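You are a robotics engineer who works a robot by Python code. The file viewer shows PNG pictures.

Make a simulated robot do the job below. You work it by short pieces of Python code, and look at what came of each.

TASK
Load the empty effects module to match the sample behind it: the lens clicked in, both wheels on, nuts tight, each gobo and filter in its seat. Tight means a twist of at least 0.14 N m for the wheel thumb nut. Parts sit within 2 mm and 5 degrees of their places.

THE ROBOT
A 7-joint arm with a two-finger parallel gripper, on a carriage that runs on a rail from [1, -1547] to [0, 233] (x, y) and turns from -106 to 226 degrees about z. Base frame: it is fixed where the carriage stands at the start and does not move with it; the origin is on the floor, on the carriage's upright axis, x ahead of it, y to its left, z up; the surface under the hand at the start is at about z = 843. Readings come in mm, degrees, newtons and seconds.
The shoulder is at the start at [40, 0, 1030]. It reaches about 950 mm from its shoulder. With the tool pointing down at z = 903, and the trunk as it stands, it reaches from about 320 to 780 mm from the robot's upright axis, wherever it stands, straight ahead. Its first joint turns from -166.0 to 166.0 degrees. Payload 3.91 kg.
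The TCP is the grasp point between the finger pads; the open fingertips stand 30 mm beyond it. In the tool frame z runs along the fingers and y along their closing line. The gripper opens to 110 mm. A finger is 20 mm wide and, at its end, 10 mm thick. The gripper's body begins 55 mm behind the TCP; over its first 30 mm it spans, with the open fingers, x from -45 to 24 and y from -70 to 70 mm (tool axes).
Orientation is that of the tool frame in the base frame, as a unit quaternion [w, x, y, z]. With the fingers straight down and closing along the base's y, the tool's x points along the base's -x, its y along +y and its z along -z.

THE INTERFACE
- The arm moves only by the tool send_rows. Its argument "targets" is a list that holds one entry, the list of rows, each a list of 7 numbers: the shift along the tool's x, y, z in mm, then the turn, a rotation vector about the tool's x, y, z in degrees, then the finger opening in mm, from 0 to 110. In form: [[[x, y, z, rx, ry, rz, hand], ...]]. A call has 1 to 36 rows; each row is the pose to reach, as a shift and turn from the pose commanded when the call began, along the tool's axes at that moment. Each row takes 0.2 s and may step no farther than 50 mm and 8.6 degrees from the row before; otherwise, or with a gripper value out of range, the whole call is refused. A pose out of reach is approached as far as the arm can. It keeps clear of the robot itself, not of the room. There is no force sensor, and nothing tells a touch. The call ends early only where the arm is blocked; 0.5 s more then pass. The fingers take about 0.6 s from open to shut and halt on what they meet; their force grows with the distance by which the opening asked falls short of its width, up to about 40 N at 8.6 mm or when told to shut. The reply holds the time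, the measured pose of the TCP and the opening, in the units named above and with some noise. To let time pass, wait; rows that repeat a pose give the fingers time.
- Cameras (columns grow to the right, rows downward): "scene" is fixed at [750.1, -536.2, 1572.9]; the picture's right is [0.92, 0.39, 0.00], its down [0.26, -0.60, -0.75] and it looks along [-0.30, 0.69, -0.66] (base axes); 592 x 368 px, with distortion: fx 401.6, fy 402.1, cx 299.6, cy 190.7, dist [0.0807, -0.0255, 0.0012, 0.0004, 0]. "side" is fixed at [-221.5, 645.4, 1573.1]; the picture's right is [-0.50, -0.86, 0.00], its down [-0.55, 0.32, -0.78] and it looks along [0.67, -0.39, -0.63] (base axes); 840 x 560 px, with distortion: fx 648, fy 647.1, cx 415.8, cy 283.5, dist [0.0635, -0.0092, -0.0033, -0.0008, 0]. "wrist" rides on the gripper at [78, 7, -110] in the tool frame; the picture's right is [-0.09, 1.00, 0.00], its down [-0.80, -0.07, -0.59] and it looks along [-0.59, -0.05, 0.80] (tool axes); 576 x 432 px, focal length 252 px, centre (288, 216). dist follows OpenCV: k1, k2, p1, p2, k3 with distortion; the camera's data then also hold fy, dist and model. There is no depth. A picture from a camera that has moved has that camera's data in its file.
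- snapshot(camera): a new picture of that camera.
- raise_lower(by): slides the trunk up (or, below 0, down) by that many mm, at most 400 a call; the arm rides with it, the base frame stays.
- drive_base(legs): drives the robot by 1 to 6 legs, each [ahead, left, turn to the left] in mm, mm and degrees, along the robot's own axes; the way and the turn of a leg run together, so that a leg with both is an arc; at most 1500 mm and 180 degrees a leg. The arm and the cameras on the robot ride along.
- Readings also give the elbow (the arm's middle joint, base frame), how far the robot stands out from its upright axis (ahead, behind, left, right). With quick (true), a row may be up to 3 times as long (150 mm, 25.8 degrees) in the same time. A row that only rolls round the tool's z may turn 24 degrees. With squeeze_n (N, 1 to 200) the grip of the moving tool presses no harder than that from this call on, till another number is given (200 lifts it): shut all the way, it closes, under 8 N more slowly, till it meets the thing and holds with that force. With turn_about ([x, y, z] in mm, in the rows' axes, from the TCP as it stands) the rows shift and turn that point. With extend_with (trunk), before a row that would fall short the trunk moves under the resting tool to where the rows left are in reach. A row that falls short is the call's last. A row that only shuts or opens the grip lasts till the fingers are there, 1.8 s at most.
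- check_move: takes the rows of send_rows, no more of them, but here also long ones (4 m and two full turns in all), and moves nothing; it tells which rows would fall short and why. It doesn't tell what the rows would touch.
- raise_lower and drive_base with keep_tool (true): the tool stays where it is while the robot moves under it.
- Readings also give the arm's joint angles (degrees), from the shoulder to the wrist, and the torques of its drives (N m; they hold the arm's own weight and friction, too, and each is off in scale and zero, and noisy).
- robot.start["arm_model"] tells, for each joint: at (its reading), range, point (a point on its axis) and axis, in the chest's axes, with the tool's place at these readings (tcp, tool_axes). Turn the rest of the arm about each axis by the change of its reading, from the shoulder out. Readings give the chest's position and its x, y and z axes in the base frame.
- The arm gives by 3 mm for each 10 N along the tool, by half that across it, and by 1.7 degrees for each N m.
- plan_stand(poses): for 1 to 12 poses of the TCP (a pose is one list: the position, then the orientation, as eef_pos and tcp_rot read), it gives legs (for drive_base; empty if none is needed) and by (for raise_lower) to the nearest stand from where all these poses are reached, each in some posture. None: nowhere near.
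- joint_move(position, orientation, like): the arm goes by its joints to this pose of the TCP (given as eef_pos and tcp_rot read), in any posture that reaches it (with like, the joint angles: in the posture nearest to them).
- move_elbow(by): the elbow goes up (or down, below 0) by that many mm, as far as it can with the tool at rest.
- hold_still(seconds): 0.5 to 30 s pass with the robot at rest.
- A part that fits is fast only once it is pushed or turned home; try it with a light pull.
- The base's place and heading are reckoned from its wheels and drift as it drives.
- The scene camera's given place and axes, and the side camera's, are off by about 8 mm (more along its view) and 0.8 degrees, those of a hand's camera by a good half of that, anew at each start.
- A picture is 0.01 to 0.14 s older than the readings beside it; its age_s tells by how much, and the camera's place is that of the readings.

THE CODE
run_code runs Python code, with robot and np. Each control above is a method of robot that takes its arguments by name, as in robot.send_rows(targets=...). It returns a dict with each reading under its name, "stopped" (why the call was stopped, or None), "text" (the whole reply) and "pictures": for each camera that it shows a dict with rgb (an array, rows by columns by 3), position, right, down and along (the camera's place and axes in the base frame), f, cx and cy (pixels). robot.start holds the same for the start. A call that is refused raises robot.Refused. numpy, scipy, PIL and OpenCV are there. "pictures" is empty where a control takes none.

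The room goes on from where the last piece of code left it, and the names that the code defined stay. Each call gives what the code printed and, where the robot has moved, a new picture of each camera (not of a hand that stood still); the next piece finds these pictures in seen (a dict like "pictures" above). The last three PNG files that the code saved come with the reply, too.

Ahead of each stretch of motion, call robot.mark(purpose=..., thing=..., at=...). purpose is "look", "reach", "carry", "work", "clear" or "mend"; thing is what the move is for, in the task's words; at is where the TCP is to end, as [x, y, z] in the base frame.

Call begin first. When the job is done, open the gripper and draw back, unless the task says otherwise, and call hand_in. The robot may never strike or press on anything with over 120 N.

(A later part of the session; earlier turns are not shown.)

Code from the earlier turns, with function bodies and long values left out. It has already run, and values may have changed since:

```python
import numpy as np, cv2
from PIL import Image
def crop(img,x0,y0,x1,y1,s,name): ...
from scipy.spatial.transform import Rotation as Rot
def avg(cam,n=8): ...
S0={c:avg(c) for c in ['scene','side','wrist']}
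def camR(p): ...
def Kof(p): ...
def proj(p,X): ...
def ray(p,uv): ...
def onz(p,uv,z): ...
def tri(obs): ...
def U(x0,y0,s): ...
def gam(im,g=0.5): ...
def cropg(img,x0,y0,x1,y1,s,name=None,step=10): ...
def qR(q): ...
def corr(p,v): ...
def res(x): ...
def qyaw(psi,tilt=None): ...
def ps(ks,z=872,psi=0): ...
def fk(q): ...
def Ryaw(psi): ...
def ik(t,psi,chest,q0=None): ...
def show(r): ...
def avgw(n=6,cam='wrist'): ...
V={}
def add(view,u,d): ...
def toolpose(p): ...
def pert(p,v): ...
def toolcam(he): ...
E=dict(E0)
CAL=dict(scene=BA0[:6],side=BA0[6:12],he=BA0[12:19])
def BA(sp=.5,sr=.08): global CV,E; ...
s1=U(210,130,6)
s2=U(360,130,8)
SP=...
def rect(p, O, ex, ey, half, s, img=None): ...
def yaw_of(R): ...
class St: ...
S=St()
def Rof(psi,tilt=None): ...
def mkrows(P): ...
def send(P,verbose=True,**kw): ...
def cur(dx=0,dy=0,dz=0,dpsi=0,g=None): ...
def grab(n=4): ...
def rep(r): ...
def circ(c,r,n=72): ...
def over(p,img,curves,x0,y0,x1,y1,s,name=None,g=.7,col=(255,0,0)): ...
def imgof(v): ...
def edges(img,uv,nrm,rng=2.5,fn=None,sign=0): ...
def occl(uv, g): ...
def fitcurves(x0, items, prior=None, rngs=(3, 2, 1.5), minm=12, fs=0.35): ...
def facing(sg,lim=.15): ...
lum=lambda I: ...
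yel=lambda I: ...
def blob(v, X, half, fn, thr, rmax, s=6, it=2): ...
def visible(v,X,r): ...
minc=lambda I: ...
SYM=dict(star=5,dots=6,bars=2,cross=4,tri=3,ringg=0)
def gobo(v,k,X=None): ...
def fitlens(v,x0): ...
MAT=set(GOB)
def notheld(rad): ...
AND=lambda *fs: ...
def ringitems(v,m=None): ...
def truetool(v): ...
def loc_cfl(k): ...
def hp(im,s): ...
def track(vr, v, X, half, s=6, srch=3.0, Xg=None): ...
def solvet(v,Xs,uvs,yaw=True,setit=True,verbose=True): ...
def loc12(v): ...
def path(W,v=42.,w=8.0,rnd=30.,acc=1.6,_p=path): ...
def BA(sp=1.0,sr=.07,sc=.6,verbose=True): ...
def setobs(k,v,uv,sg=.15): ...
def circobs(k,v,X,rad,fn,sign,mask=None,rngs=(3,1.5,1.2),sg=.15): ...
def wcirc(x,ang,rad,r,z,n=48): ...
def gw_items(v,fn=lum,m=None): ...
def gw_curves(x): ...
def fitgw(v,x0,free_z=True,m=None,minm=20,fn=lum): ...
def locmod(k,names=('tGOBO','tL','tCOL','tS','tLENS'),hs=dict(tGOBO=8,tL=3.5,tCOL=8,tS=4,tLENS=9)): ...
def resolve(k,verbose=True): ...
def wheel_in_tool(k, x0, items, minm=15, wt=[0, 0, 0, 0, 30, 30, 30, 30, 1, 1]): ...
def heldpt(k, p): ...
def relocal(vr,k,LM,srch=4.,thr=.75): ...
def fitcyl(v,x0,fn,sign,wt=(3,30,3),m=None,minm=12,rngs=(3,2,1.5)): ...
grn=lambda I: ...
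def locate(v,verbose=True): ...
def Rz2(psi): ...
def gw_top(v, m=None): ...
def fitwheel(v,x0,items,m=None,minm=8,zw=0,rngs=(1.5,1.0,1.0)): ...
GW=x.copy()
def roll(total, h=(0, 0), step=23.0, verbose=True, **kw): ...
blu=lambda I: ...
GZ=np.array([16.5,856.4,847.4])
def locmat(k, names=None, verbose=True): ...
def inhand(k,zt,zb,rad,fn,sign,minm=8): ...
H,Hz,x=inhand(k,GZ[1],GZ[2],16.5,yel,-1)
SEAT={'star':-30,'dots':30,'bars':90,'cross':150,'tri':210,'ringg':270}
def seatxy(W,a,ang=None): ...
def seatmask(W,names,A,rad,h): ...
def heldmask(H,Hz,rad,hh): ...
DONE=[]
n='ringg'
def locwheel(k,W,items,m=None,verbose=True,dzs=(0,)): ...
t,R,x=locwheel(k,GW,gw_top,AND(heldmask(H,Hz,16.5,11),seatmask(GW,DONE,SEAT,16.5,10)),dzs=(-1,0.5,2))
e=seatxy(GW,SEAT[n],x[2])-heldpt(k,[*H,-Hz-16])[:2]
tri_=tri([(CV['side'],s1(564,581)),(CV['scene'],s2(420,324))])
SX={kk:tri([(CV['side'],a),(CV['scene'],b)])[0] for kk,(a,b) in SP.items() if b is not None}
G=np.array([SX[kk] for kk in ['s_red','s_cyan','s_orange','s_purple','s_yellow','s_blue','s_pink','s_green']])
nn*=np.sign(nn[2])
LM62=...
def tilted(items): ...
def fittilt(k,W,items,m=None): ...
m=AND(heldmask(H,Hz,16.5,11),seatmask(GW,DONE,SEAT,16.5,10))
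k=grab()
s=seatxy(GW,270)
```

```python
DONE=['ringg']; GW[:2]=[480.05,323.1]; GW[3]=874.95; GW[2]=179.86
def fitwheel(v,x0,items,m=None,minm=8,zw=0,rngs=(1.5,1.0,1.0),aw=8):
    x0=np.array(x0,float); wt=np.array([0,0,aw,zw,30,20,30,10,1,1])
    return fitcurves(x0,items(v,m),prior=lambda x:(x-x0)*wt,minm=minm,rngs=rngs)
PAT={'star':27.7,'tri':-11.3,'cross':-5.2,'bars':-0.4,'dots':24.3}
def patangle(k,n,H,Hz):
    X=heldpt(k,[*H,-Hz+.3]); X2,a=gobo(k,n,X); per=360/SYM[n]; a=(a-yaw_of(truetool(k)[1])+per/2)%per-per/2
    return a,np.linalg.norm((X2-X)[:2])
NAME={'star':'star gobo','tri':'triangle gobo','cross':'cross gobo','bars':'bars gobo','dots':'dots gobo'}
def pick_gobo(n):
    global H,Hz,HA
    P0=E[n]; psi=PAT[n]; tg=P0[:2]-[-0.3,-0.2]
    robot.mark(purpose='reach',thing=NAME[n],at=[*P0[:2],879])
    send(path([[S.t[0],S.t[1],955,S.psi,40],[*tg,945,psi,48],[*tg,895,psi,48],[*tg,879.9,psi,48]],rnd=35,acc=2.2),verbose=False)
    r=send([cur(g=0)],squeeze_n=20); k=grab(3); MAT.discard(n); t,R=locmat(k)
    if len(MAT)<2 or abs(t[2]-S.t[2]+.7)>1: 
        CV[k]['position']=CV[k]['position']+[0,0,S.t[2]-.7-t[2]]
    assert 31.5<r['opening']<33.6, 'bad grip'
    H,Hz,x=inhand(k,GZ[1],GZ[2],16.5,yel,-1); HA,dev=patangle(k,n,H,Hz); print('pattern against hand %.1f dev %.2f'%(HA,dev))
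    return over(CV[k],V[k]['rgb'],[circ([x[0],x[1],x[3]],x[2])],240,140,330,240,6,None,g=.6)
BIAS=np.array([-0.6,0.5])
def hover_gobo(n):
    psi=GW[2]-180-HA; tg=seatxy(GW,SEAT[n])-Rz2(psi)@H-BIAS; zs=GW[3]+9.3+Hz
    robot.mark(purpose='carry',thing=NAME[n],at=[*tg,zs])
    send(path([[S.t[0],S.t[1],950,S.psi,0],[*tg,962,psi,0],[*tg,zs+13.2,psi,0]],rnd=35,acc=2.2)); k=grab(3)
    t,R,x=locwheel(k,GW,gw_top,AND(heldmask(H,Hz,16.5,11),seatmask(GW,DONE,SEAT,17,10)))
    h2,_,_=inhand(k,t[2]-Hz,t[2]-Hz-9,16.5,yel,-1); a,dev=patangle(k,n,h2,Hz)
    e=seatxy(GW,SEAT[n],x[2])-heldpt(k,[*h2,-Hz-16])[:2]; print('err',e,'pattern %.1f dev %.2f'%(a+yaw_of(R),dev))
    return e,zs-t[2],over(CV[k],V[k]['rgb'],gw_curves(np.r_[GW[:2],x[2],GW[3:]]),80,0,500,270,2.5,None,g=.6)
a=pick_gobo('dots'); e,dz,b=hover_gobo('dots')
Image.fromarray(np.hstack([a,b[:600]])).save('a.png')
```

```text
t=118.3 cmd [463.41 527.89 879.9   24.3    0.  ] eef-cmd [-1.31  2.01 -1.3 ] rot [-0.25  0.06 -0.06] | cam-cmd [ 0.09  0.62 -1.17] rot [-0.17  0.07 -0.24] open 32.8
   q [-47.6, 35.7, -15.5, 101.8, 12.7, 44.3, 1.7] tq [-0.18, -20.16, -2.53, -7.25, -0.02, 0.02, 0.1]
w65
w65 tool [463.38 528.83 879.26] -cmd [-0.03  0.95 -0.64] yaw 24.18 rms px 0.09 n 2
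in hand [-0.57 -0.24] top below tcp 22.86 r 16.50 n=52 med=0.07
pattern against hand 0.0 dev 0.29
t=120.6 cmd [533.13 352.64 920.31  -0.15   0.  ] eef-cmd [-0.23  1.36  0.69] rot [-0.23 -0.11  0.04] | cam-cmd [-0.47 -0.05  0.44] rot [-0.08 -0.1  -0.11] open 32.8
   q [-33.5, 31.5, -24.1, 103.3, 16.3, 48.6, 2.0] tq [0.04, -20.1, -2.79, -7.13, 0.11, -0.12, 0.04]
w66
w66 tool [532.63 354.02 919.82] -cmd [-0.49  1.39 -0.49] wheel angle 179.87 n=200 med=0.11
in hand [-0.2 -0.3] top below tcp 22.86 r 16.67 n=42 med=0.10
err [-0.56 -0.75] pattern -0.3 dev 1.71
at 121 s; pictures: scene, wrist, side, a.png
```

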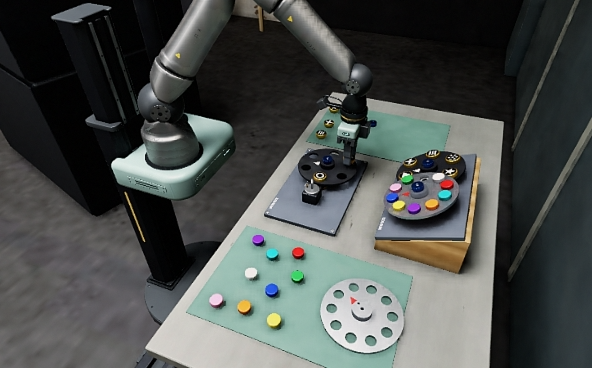

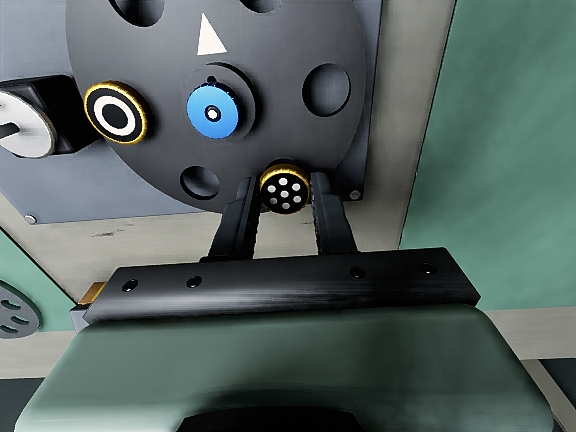

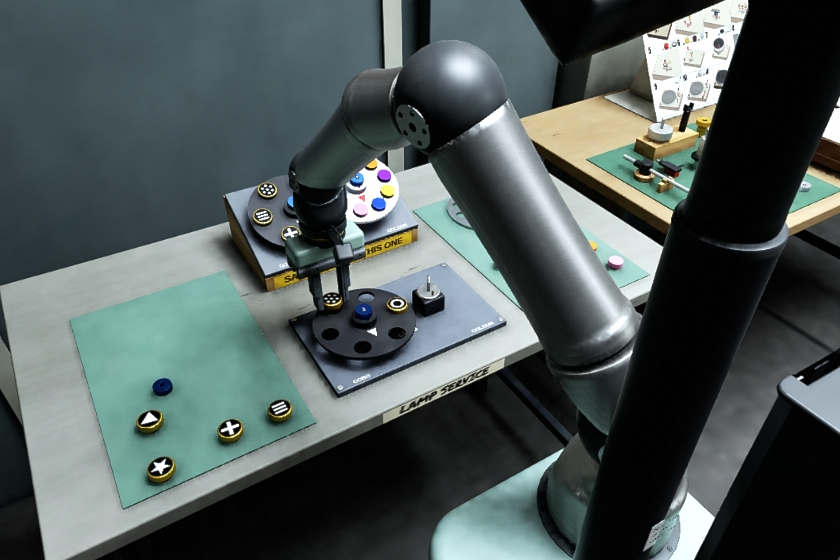

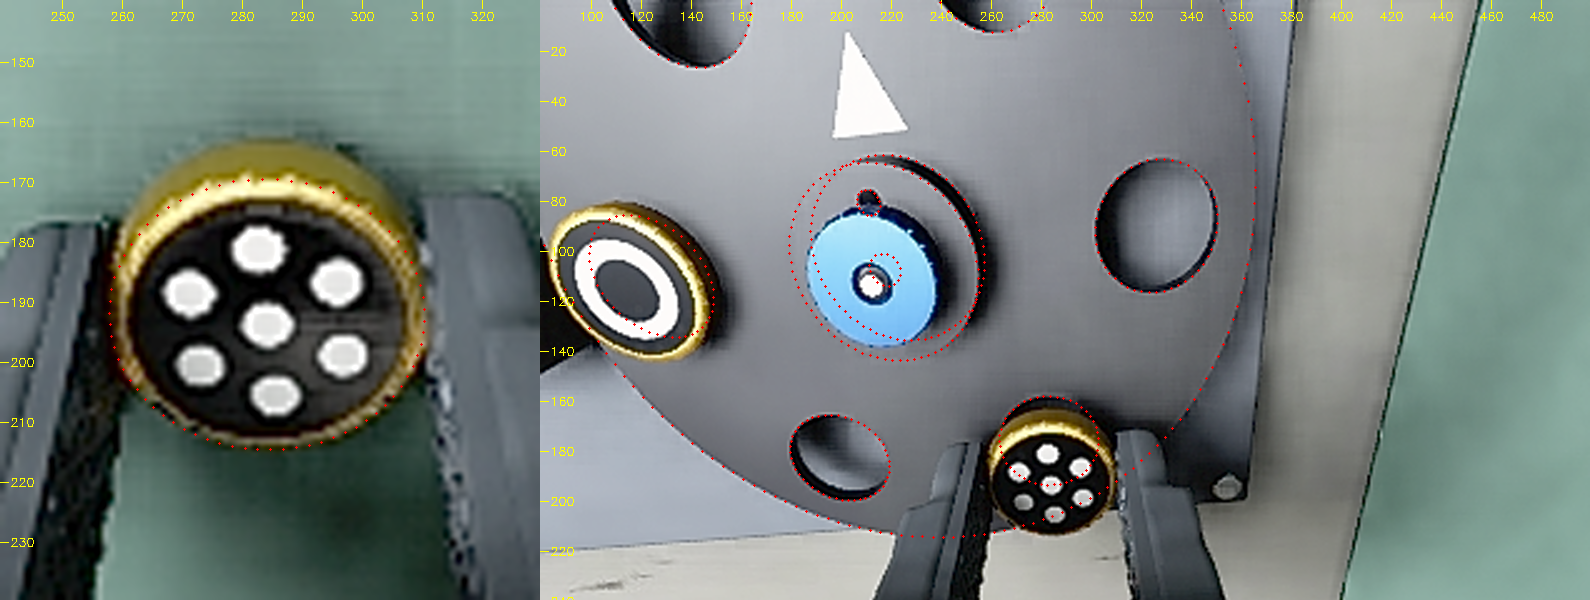

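```python
def insert(e,dz,over_=1.0):
    dx,dy=e; D=dz-over_
    return send([cur(dx,dy,-1.5),cur(dx,dy,-4.2),cur(dx,dy,.55*D),cur(dx,dy,.8*D),cur(dx,dy,D)])
def seat_gobo(n,e,dz):
    insert(e,dz); k=grab(3)
    t,R,x=locwheel(k,GW,gw_top,AND(heldmask(H,Hz,16.5,11),seatmask(GW,DONE,SEAT,17,10)),dzs=(0,))
    hgt=t[2]-Hz-GW[3]; print('top above wheel %.2f'%hgt,'err',seatxy(GW,SEAT[n],x[2])-heldpt(k,[*H,-Hz-10])[:2])
    assert 7.5<hgt<10.5, 'not seated'
    robot.mark(purpose='clear',thing=NAME[n],at=[S.t[0],S.t[1],950])
    send([cur(g=40)],verbose=False); DONE.append(n)
def hover_gobo(n):
    psi=GW[2]-180-HA; tg=seatxy(GW,SEAT[n])-Rz2(psi)@H-BIAS; zs=GW[3]+9.3+Hz
    robot.mark(purpose='carry',thing=NAME[n],at=[*tg,zs])
    send(path([[S.t[0],S.t[1],950,S.psi,0],[*tg,962,psi,0],[*tg,zs+13.2,psi,0]],rnd=35,acc=2.2)); k=grab(3)
    t,R,x=locwheel(k,GW,gw_top,AND(heldmask(H,Hz,16.5,11),seatmask(GW,DONE,SEAT,17,10)))
    h2,_,_=inhand(k,t[2]-Hz,t[2]-Hz-9,16.5,yel,-1); a,dev=patangle(k,n,H,Hz)
    e=seatxy(GW,SEAT[n],x[2])-heldpt(k,[*H,-Hz-16])[:2]; print('err',e,'pattern %.1f dev %.2f'%(a+yaw_of(R),dev))
    assert np.abs(h2-H).max()<.8 and np.abs(e).max()<2.5
    return e,zs-t[2],over(CV[k],V[k]['rgb'],gw_curves(np.r_[GW[:2],x[2],GW[3:]]),80,0,500,270,2.5,None,g=.6)
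seat_gobo('dots',[-0.2,-0.85],dz)
BIAS=np.array([-0.6,0.9])
a=pick_gobo('star'); e,dz,b=hover_gobo('star')
Image.fromarray(np.hstack([a,b[:600]])).save('a.png')
```

```text
t=121.7 cmd [532.93 351.79 906.6   -0.15   0.  ] eef-cmd [-0.33  0.61  1.  ] rot [-0.11 -0.11  0.04] | cam-cmd [ 0.16 -0.72  2.  ] rot [-0.17 -0.06 -0.07] open 32.8
   q [-32.8, 32.6, -23.5, 103.8, 16.9, 47.0, 1.2] tq [-0.59, -16.93, -2.65, -5.74, 0.05, -0.11, 0.14]
w67
w67 tool [532.47 352.23 907.34] -cmd [-0.46  0.45  0.74] wheel angle 179.21 n=187 med=0.17
top above wheel 9.53 err [0.36 0.41]
t=126.3 cmd [386.4  667.63 879.9   27.7    0.  ] eef-cmd [-0.6   0.77 -0.4 ] rot [-0.17  0.2   0.07] | cam-cmd [-0.88 -1.44  0.14] rot [-0.22  0.2   0.  ] open 33.0
   q [-60.2, 40.2, -11.6, 92.4, 9.9, 48.7, 17.0] tq [0.18, -23.26, -2.31, -7.43, 0.07, -0.08, 0.03]
w68
in hand [-0.93 -0.18] top below tcp 22.98 r 16.44 n=52 med=0.08
pattern against hand 0.2 dev 0.23
t=129.5 cmd [533.34 292.33 920.43  -0.34   0.  ] eef-cmd [-0.24 -0.13 -2.53] rot [0.   0.23 0.11] | cam-cmd [-0.71 -0.18 -3.07] rot [0.06 0.17 0.07] open 33.0
   q [-27.1, 30.5, -24.4, 105.6, 16.6, 47.6, -5.4] tq [0.09, -19.87, -2.91, -7.74, 0.05, 0.03, -0.01]
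w69
w69 tool [532.98 292.56 917.66] -cmd [-0.37  0.23 -2.77] wheel angle 180.08 n=122 med=0.11
in hand [-0.54 -0.14] top below tcp 22.98 r 16.68 n=44 med=0.12
err [-0.    0.83] pattern -0.1 dev 0.22
at 130 s; pictures: scene, wrist, side, a.png
```

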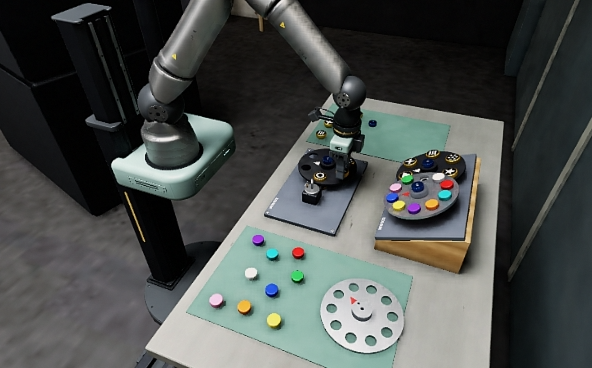

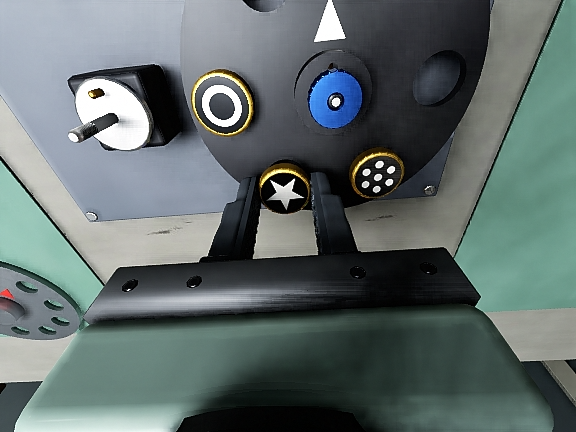

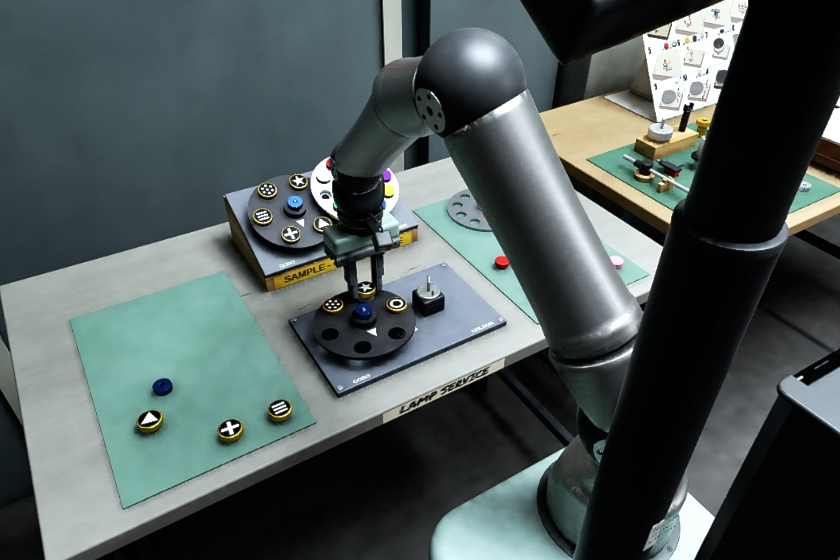

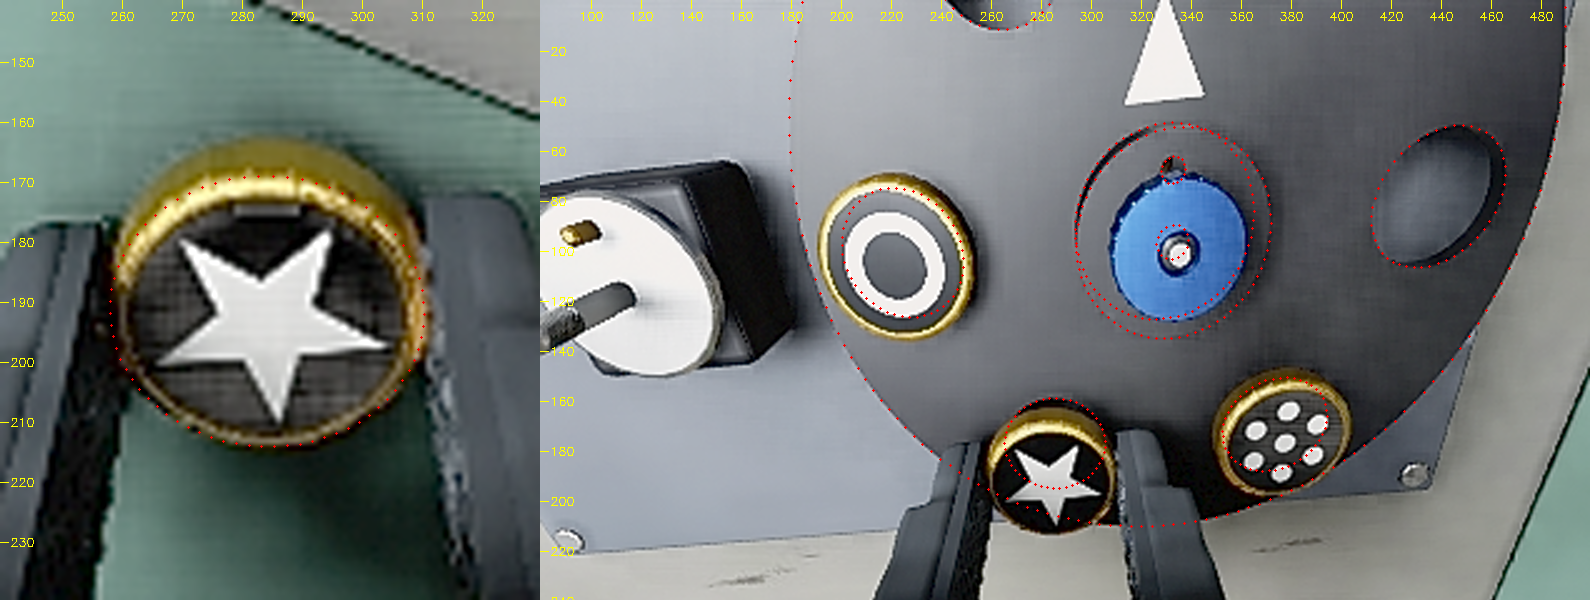

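```python
def insert(e,zc):
    dx,dy=e; D=zc-S.t[2]
    return send([cur(dx,dy,-1.5),cur(dx,dy,-4.2),cur(dx,dy,.58*D),cur(dx,dy,.83*D),cur(dx,dy,D)])
def seat_gobo(n,e):
    insert(e,GW[3]+9.3+Hz+0.3); k=grab(3)
    t,R,x=locwheel(k,GW,gw_top,AND(heldmask(H,Hz,16.5,11),seatmask(GW,DONE,SEAT,17,10)),dzs=(0,))
    hgt=t[2]-Hz-GW[3]; print('top above wheel %.2f'%hgt,'err',seatxy(GW,SEAT[n],x[2])-heldpt(k,[*H,-Hz-10])[:2])
    assert 7.5<hgt<10.5, 'not seated'
    robot.mark(purpose='clear',thing=NAME[n],at=[S.t[0],S.t[1],950])
    send([cur(g=40)],verbose=False); DONE.append(n)
seat_gobo('star',[0,0.5])
BIAS=np.array([-0.5,0.7])
a=pick_gobo('tri'); e,dz,b=hover_gobo('tri')
Image.fromarray(np.hstack([a,b[:600]])).save('a.png')
```

```text
t=130.8 cmd [533.34 292.83 907.53  -0.34   0.  ] eef-cmd [-1.54  1.67  1.67] rot [0.   0.11 0.11] | cam-cmd [-0.48  0.65  0.87] rot [0.14 0.06 0.13] open 33.0
   q [-26.8, 31.3, -23.9, 106.2, 17.1, 46.1, -5.8] tq [0.05, -18.6, -2.26, -5.76, 0.02, 0.09, 0.06]
w70
w70 tool [532.71 293.18 907.45] -cmd [-0.63  0.36 -0.08] wheel angle 180.12 n=120 med=0.10
top above wheel 9.52 err [0.2 0.2]
t=135.5 cmd [473.66 661.18 879.9  -11.3    0.  ] eef-cmd [-1.36  1.32 -0.1 ] rot [ 0.23 -0.02  0.16] | cam-cmd [-1.52 -1.25 -1.58] rot [0.19 0.08 0.15] open 32.8
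   q [-58.4, 48.3, -21.3, 79.3, 19.2, 55.9, 44.1] tq [-0.1, -25.45, -3.42, -7.85, 0.1, -0.03, 0.07]
w71
in hand [-0.4  -0.02] top below tcp 22.47 r 16.38 n=51 med=0.07
pattern against hand -0.3 dev 0.48
t=138.7 cmd [429.04 292.63 919.92   0.13   0.  ] eef-cmd [-1.54  1.07 -0.92] rot [-0.    0.11  0.21] | cam-cmd [-3.17 -0.15 -1.33] rot [0.01 0.08 0.13] open 32.8
   q [-36.5, 18.3, -29.7, 125.8, 14.3, 39.1, -3.3] tq [-0.1, -14.41, -2.37, -6.99, 0.07, -0.02, 0.08]
w72
w72 tool [427.33 293.49 917.69] -cmd [-1.71  0.87 -2.23] wheel angle 180.19 n=104 med=0.12
in hand [-0.24 -0.24] top below tcp 22.47 r 16.48 n=50 med=0.07
err [ 1.44 -0.47] pattern 0.3 dev 0.13
at 139 s; pictures: scene, wrist, side, a.png
```

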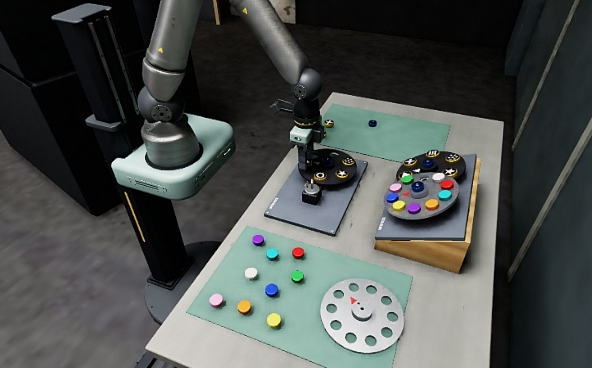

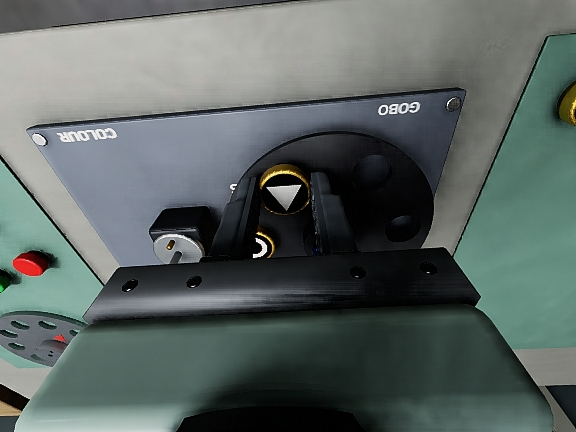

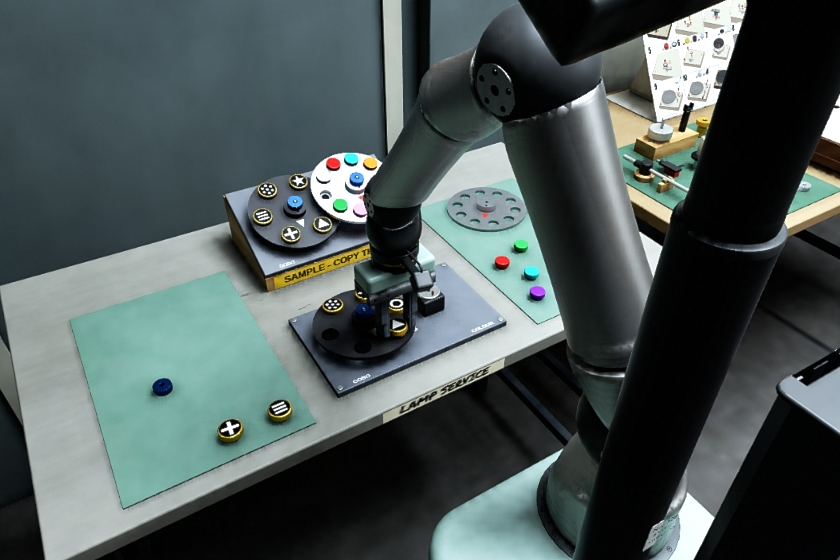

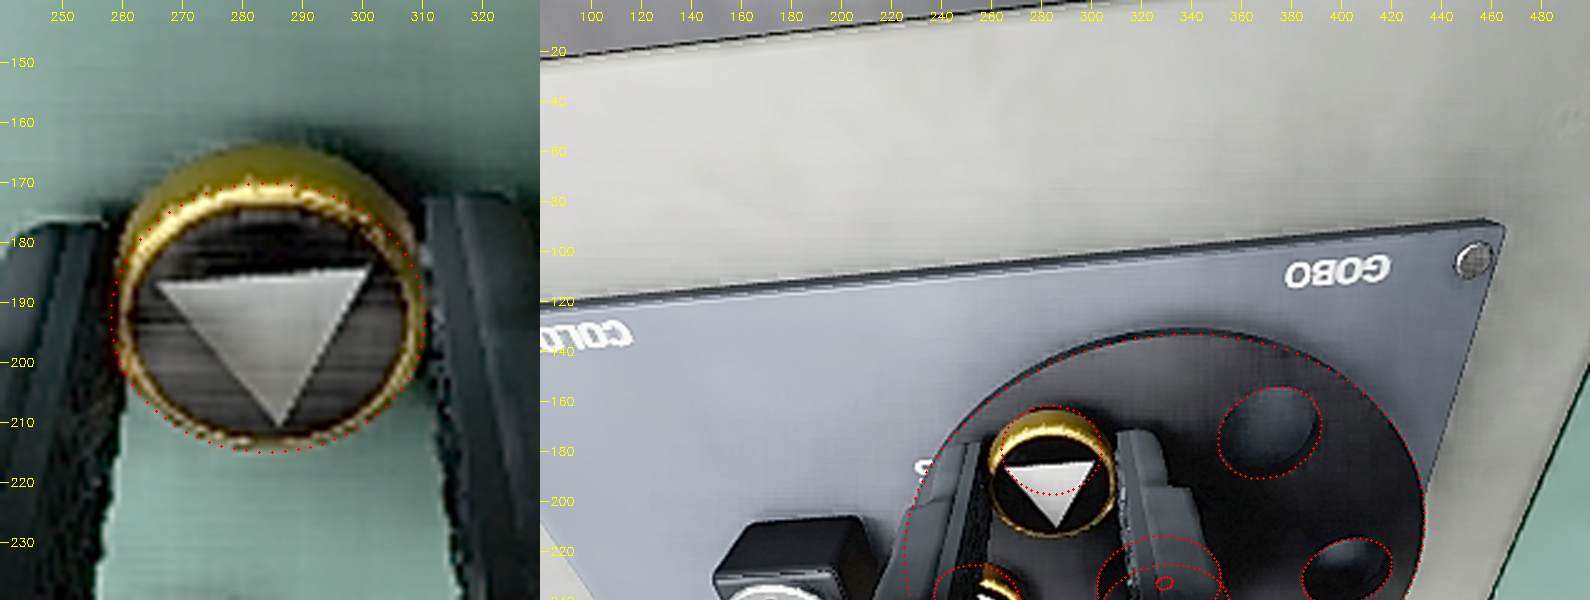

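```python
k=[v for v in V if v[0]=='w'][-1]; n='tri'
locwheel('w62',np.r_[GW[:2],179.83,GW[3:]],gw_top,AND(heldmask([1.36,-.18],22.85,16.5,11),seatmask(GW,[],SEAT,17,10)))
LM62=[(E['cshaft'],3),(E['cpin'],3),(E['scr_fr'],5),(E['scr_nl'],5),(E['tGOBO'],8),(E['tGOBO']+[0,-9,0],5),(onz(CV['w62'],(378,146),875.0)[0],9),(onz(CV['w62'],(118,13),850)[0],6),(onz(CV['w62'],(90,13),850)[0],5)]
relocal('w62',k,LM62,srch=5.)
def gw_all(v,m=None): return gw_top(v,m)+[(v,lambda x:circ([x[0],x[1],x[3]-x[4]],x[5],160),AND(facing(1,.3),m),lum,1)]
m=AND(heldmask(H,Hz,16.5,11),seatmask(GW,DONE,SEAT,17,10))
x,i=fitwheel(k,np.r_[GW[:2],180.1,GW[3:]],gw_all,m,minm=5); print(x,i)
print('err',seatxy(x,SEAT[n])-heldpt(k,[*H,-Hz-16])[:2])
t,R,x=locwheel(k,np.r_[GW[:2],180.1,GW[3:]],gw_all,m); print('err',seatxy(GW,SEAT[n],x[2])-heldpt(k,[*H,-Hz-16])[:2])
```

```text
w62 tool [476.94 263.41 918.84] -cmd [-1.25  0.83 -1.66] wheel angle 179.83 n=258 med=0.12
w72 tool [427.48 293.67 917.76] -cmd [-1.56  1.05 -2.15] yaw 0.27 rms px 0.17 n 5
[480.33 323.4  180.33 875.17   5.57  81.8   59.85  13.89  20.    14.  ] n=151 med=0.13
err [ 1.64 -0.54]
w72 tool [427.15 293.39 917.82] -cmd [-1.89  0.76 -2.1 ] wheel angle 180.27 n=136 med=0.11
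err [ 1.66 -0.44]
at 139 s; pictures: none, as the robot has not moved
```

```python
GW[2]=180.2; _gw_top=gw_top
def gw_top(v,m=None): return _gw_top(v,m)+[(v,lambda x:circ([x[0],x[1],x[3]-x[4]],x[5],160),AND(facing(1,.3),m),lum,1)]
seat_gobo('tri',[1.35,-0.5])
BIAS=np.array([-1.4,0.8])
a=pick_gobo('cross'); e,dz,b=hover_gobo('cross')
Image.fromarray(np.hstack([a,b[:600]])).save('a.png')
```

```text
t=139.9 cmd [430.39 292.13 907.02   0.13   0.  ] eef-cmd [-0.49 -0.33  1.88] rot [0.11 0.23 0.1 ] | cam-cmd [-0.65  0.16  1.48] rot [0.16 0.21 0.15] open 32.8
   q [-35.4, 19.9, -28.8, 125.7, 15.6, 37.8, -4.6] tq [0.12, -13.6, -1.9, -7.19, 0.29, -0.6, 0.06]
w73
w73 tool [429.31 293.04 906.81] -cmd [-1.08  0.91 -0.21] wheel angle 180.62 n=128 med=0.13
top above wheel 9.39 err [-0.25 -0.48]
t=144.2 cmd [400.46 572.06 879.9   -5.2    0.  ] eef-cmd [-0.26  0.04 -1.4 ] rot [-0.23  0.01  0.16] | cam-cmd [-0.59 -0.22 -2.2 ] rot [-0.15  0.03  0.05] open 32.9
   q [-59.9, 34.2, -20.2, 106.1, 16.5, 42.7, 35.8] tq [0.36, -20.55, -2.29, -6.31, 0.07, -0.04, 0.06]
w74
in hand [ 0.18 -0.37] top below tcp 22.80 r 16.59 n=49 med=0.07
pattern against hand -0.6 dev 1.42
t=146.6 cmd [429.32 352.41 920.25   0.78   0.  ] eef-cmd [-1.92 -1.21  0.05] rot [ 0.11  0.   -0.09] | cam-cmd [-1.95 -0.58 -0.72] rot [ 0.21  0.11 -0.1 ] open 32.9
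   q [-41.1, 19.5, -26.2, 123.0, 13.4, 40.2, 5.3] tq [-0.09, -15.22, -2.29, -6.47, -0.01, 0.04, 0.12]
w75
w75 tool [427.56 351.73 919.01] -cmd [-1.77 -0.68 -1.24] wheel angle 180.21 n=72 med=0.11
in hand [ 0.17 -0.13] top below tcp 22.80 r 16.72 n=51 med=0.10
err [0.44 1.34] pattern 0.1 dev 0.87
at 147 s; pictures: scene, wrist, side, a.png
```

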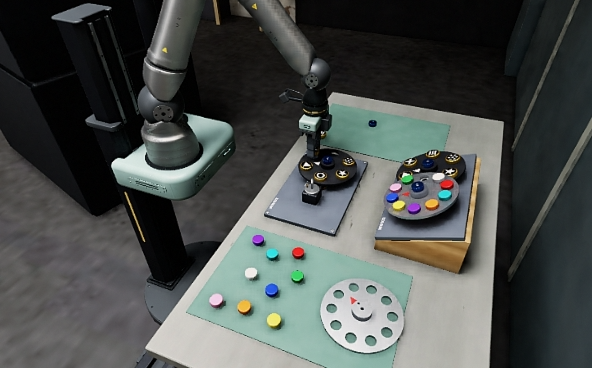

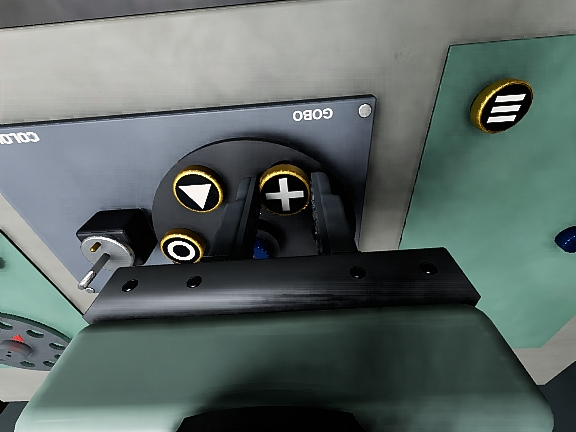

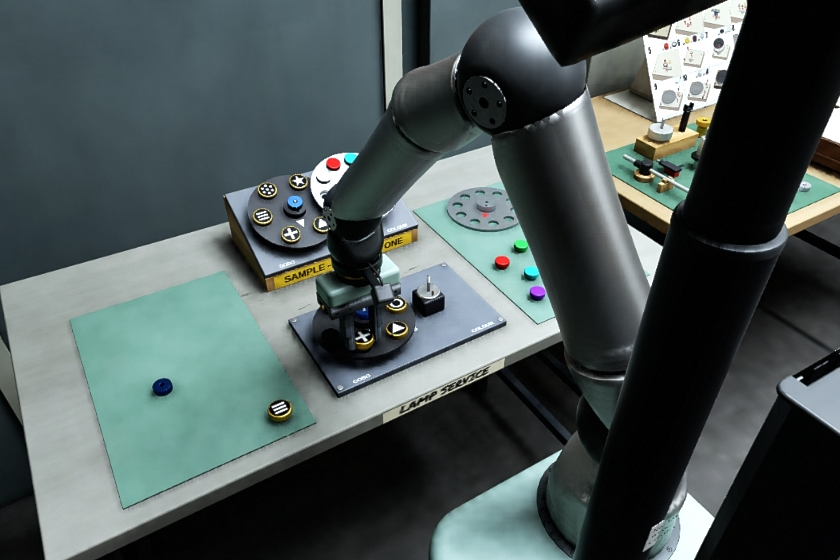

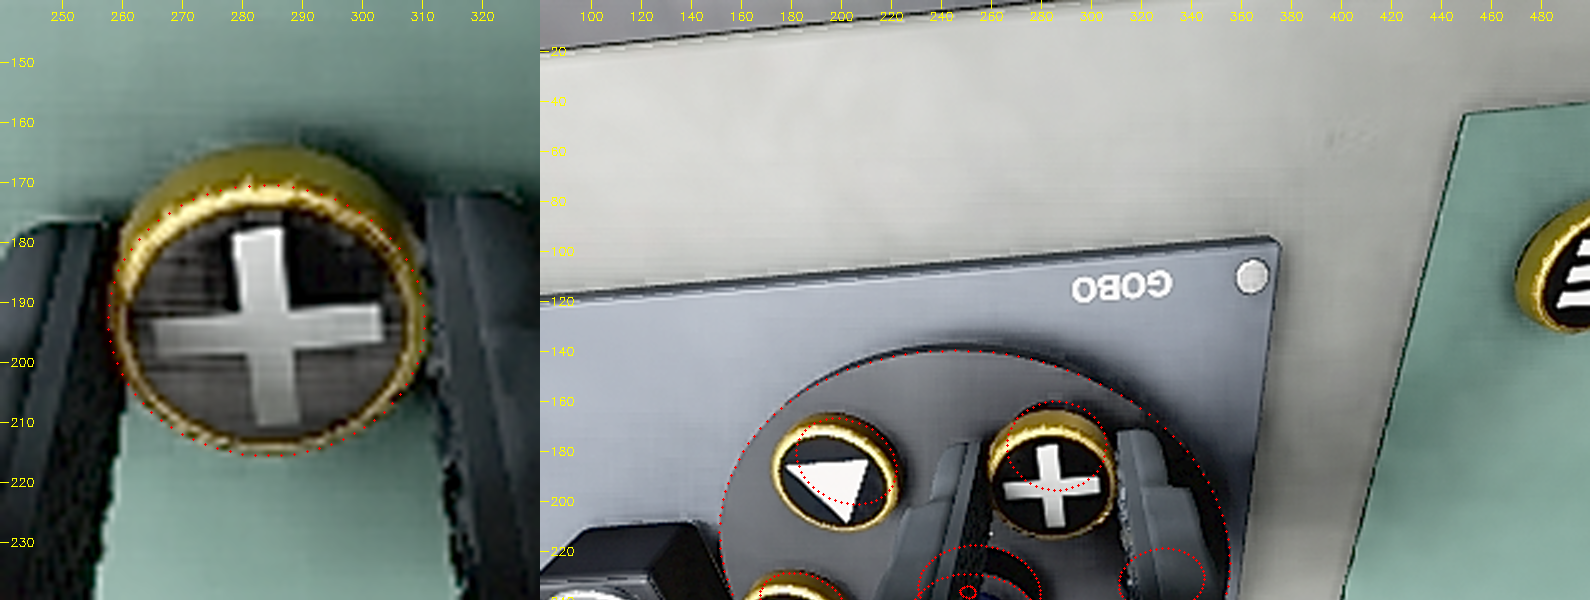

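```python
GW[2]=180.35
seat_gobo('cross',[0.2,1.05])
BIAS=np.array([-1.0,0.2])
a=pick_gobo('bars'); e,dz,b=hover_gobo('bars')
Image.fromarray(np.hstack([a,b[:600]])).save('a.png')
```

```text
t=147.9 cmd [429.52 353.46 907.35   0.78   0.  ] eef-cmd [-0.12 -0.26 -0.05] rot [ 0.11  0.   -0.09] | cam-cmd [-0.22 -0.65  0.12] rot [ 0.12 -0.06 -0.06] open 32.9
   q [-40.5, 21.1, -25.4, 123.2, 14.5, 38.4, 4.6] tq [-0.42, -13.53, -1.99, -5.66, 0.0, -0.1, 0.16]
w76
w76 tool [428.45 353.08 906.96] -cmd [-1.08 -0.39 -0.39] wheel angle 180.35 n=71 med=0.12
top above wheel 9.21 err [-0.63 -0.07]
t=151.5 cmd [398.61 501.36 879.9   -0.4    0.  ] eef-cmd [-2.11  0.14 -1.3 ] rot [-0.23 -0.11  0.06] | cam-cmd [-1.69 -1.33 -2.12] rot [-0.17 -0.04 -0.07] open 32.6
   q [-55.2, 28.9, -21.0, 116.1, 16.0, 37.8, 24.4] tq [0.47, -17.48, -2.31, -6.62, 0.06, -0.07, 0.03]
w77
in hand [ 1.02 -0.38] top below tcp 22.80 r 16.72 n=51 med=0.07
pattern against hand -1.3 dev 3.10
t=153.5 cmd [479.65 383.1  920.25   1.61   0.  ] eef-cmd [-0.75 -1.4  -1.05] rot [ 0.    0.   -0.12] | cam-cmd [-2.08 -1.05 -1.36] rot [ 0.14 -0.   -0.15] open 32.6
   q [-40.5, 26.6, -25.2, 112.2, 15.8, 44.6, 4.9] tq [-0.45, -18.13, -3.0, -6.49, 0.05, -0.09, 0.07]
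w78
w78 tool [477.91 382.6  918.17] -cmd [-1.75 -0.5  -2.08] wheel angle 180.35 n=101 med=0.12
in hand [ 1.09 -0.29] top below tcp 22.80 r 16.85 n=48 med=0.09
err [0.75 0.61] pattern 0.7 dev 0.98
at 154 s; pictures: scene, wrist, side, a.png
```

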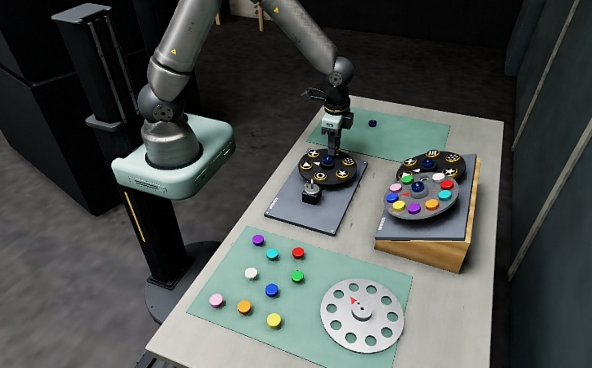

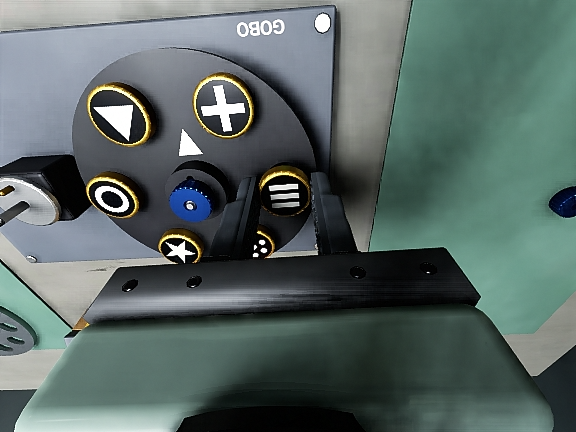

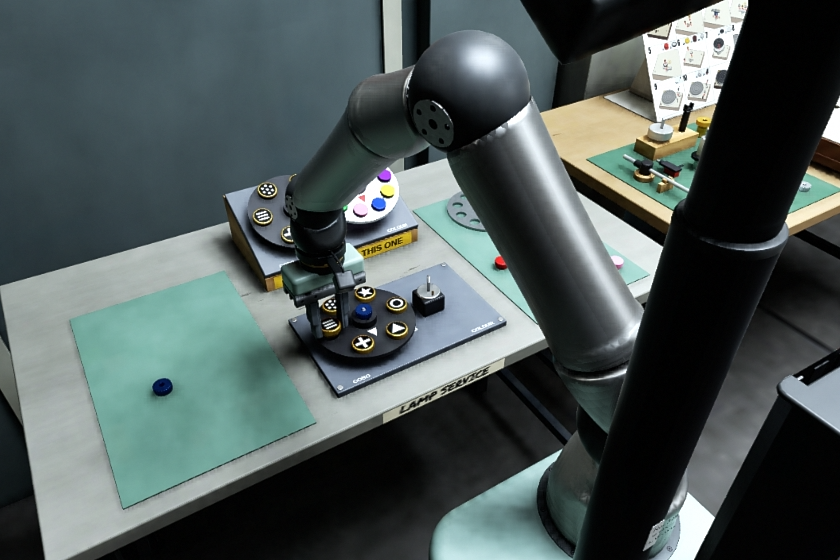

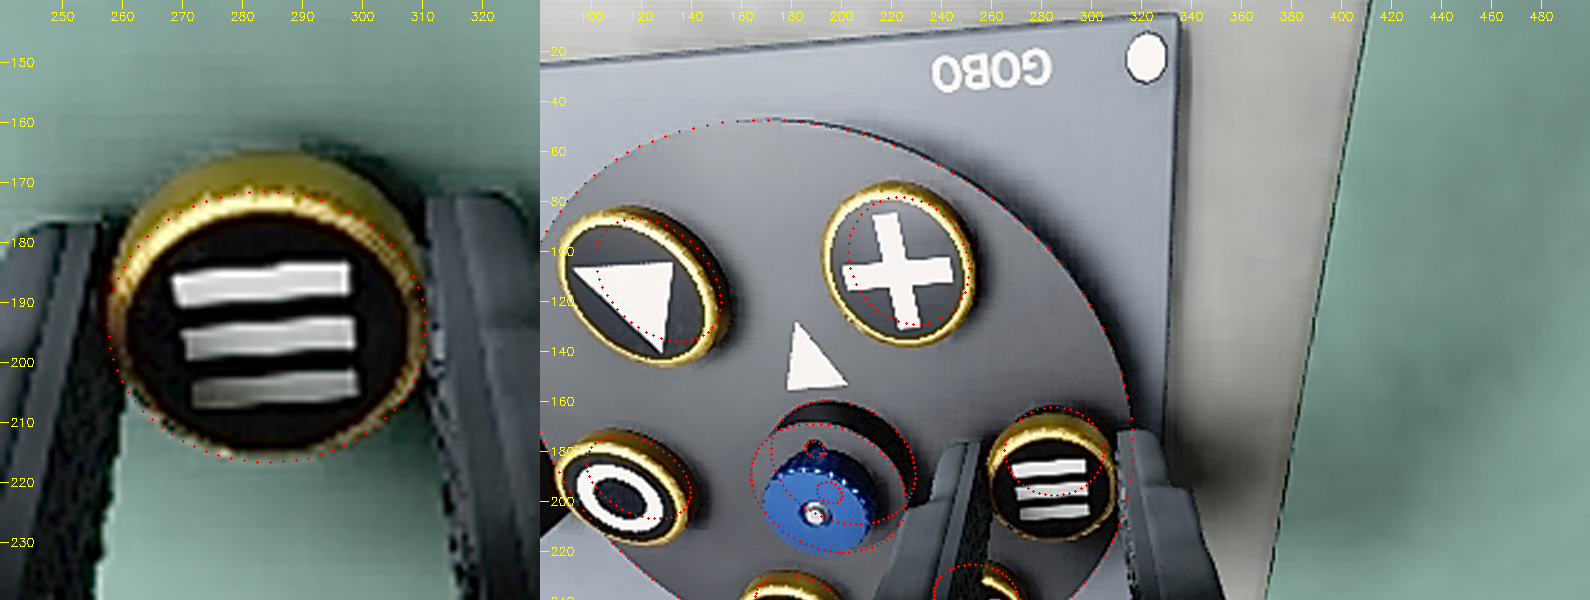

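```python
k=[v for v in V if v[0]=='w'][-1]
def seated(k,names):
    out={}
    for n in names:
        s=seatxy(GW,SEAT[n])
        if visible(k,[*s,GW[3]+9.3],12):
            x,i=fitcyl(k,[*s,16.5,GW[3]+9.3,GW[3]+.4],yel,-1,wt=(3,30,3)); d=x[:2]-GW[:2]
            a=(np.degrees(np.arctan2(d[1],d[0]))-SEAT[n]+180)%360-180; out[n]=a
            print(n,'radius %.2f angle %.2f'%(np.hypot(*d),a),'r %.2f'%x[2],'pattern %.1f'%gobo(k,n,[x[0],x[1],GW[3]+9.6])[1],i)
    return out
o=seated(k,DONE)
X,w,A,B=blob(k,[GW[0]-33,GW[1],GW[3]],12,minc,None,11.5); print(X,np.degrees(np.arctan2(X[1]-GW[1],X[0]-GW[0]))%360)
ang=180+np.mean(list(o.values())); e=seatxy(GW,90,ang)-heldpt(k,[*H,-Hz-16])[:2]; print(ang,e)
```

```text
ringg radius 60.20 angle 1.00 r 16.55 pattern 0.0 n=50 med=0.13
tri radius 59.77 angle 0.63 r 16.54 pattern -0.3 n=48 med=0.10
cross radius 59.89 angle 1.21 r 16.45 pattern 0.6 n=56 med=0.15
[450.5  322.42 874.95] 181.32240713444457
180.94665942917788 [0.12 0.6 ]
at 154 s; pictures: none, as the robot has not moved
```

```python
n='bars'; D=GW[3]+9.3+Hz+0.5-S.t[2]
send([cur(0,.5,-1.5),cur(0,.5,-4.2),cur(0,.5,.6*D),cur(.7,.5,.85*D),cur(1.3,.5,D)]); k=grab(3)
t,R,x=locwheel(k,GW,gw_top,AND(heldmask(H,Hz,16.5,11),seatmask(GW,DONE,SEAT,17,10)))
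print('top above wheel',t[2]-Hz-GW[3], heldpt(k,[*H,-Hz-10])[:2]-seatxy(GW,90,179.85))
o=seated(k,DONE)
X,w,A,B=blob(k,[GW[0]-33,GW[1],GW[3]],12,minc,None,11.5); print(X,np.degrees(np.arctan2(X[1]-GW[1],X[0]-GW[0]))%360)
```

```text
t=154.8 cmd [480.95 383.6  907.55   1.61   0.  ] eef-cmd [-1.55 -0.7  -0.35] rot [ 0.    0.   -0.12] | cam-cmd [-1.61 -1.06 -0.2 ] rot [ 0.01  0.11 -0.34] open 32.6
   q [-40.0, 28.0, -24.6, 112.1, 16.4, 43.3, 4.6] tq [-0.68, -17.01, -1.15, -7.6, 0.47, -0.27, 0.09]
w79
w79 tool [479.78 383.43 907.19] -cmd [-1.17 -0.18 -0.36] wheel angle 180.35 n=95 med=0.10
top above wheel 9.437119408346348 [0.54 0.12]
ringg radius 60.06 angle 0.60 r 16.52 pattern 0.0 n=50 med=0.08
tri radius 59.80 angle 0.23 r 16.52 pattern -0.6 n=46 med=0.11
cross radius 59.94 angle 0.68 r 16.48 pattern 0.2 n=55 med=0.14
[450.5  322.73 874.95] 180.71659520524707
at 155 s; pictures: scene, wrist, side
```

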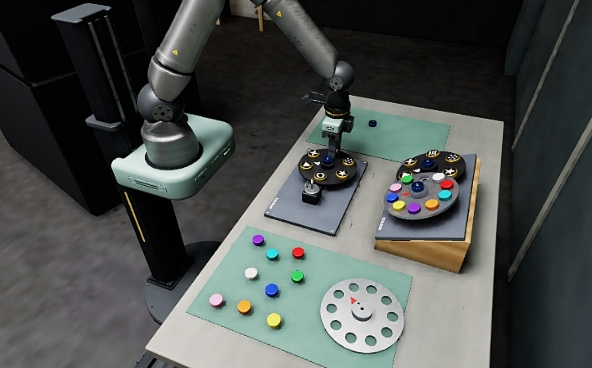

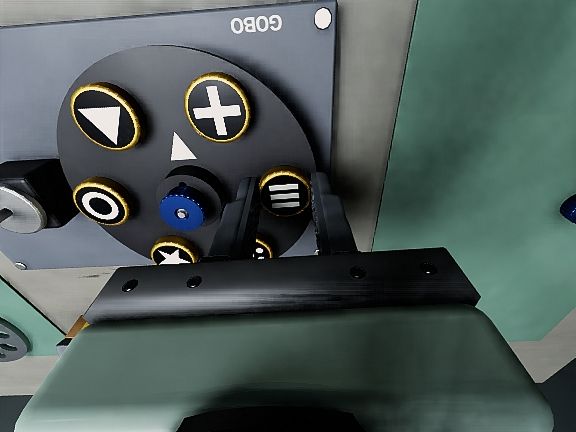

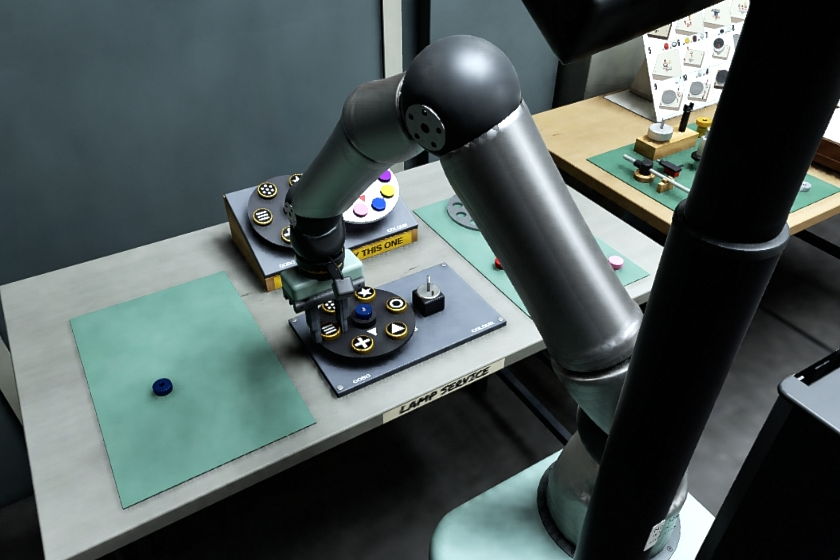

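```python
robot.mark(purpose='clear',thing='bars gobo',at=[481,383,950])
send([cur(g=40)],verbose=False); DONE.append('bars'); GW[2]=180.5
CA=[18+36*i for i in range(10)]
def cw_items(v,m=None):
    it=[(v,lambda x:circ([x[0],x[1],x[3]],x[5],160),AND(facing(-1),m),None,0),(v,lambda x:circ([x[0],x[1],x[3]-x[4]],x[5],160),AND(facing(1,.3),m),lum,1)]
    for a in CA:
        it+=[(v,lambda x,a=a:wcirc(x,a,x[6],x[7],x[3],32),AND(facing(1,0),m),None,0),(v,lambda x,a=a:wcirc(x,a,x[6],x[7],x[3],32),AND(facing(-1,.2),m),lum,1)]
    return it
def cw_curves(x): return [circ([x[0],x[1],x[3]],x[5],160),circ([x[0],x[1],x[3]+x[9]],x[8]),circ([x[0],x[1],x[3]],x[8]),wcirc(x,0,0,3.3,x[3]+x[9],16),wcirc(x,0,13,2.3,x[3]+x[9],16)]+[wcirc(x,a,x[6],x[7],x[3],32) for a in CA]
print(E['chole'],E['cpinhole'])
c0=np.array([*E['chole'][:2],139.3,846,5.6,81.8,59.85,10.3,20,14])
xc,i=fitcurves(c0,sum([cw_items(v) for v in ['w1','side','scene']],[]),prior=lambda x:(x-c0)*[0,0,0,0,3,0,3,0,1,1],minm=12,rngs=(2,1.5,1)); print(xc,i)
a=over(CV['scene'],S0['scene']['rgb'],cw_curves(xc),312,270,412,360,8,None,g=1); b=over(CV['w1'],V['w1']['rgb'],cw_curves(xc),40,185,140,275,8,None,g=1)
Image.fromarray(np.hstack([a,b])).save('a.png')
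```

```text
[689.74 -68.31 860.16] [679.74 -59.72 860.61]
[689.83 -68.6  139.44 846.9    5.78  81.97  59.85  10.74  20.    14.  ] n=1203 med=0.11
at 156 s; pictures: scene, wrist, side, a.png
```

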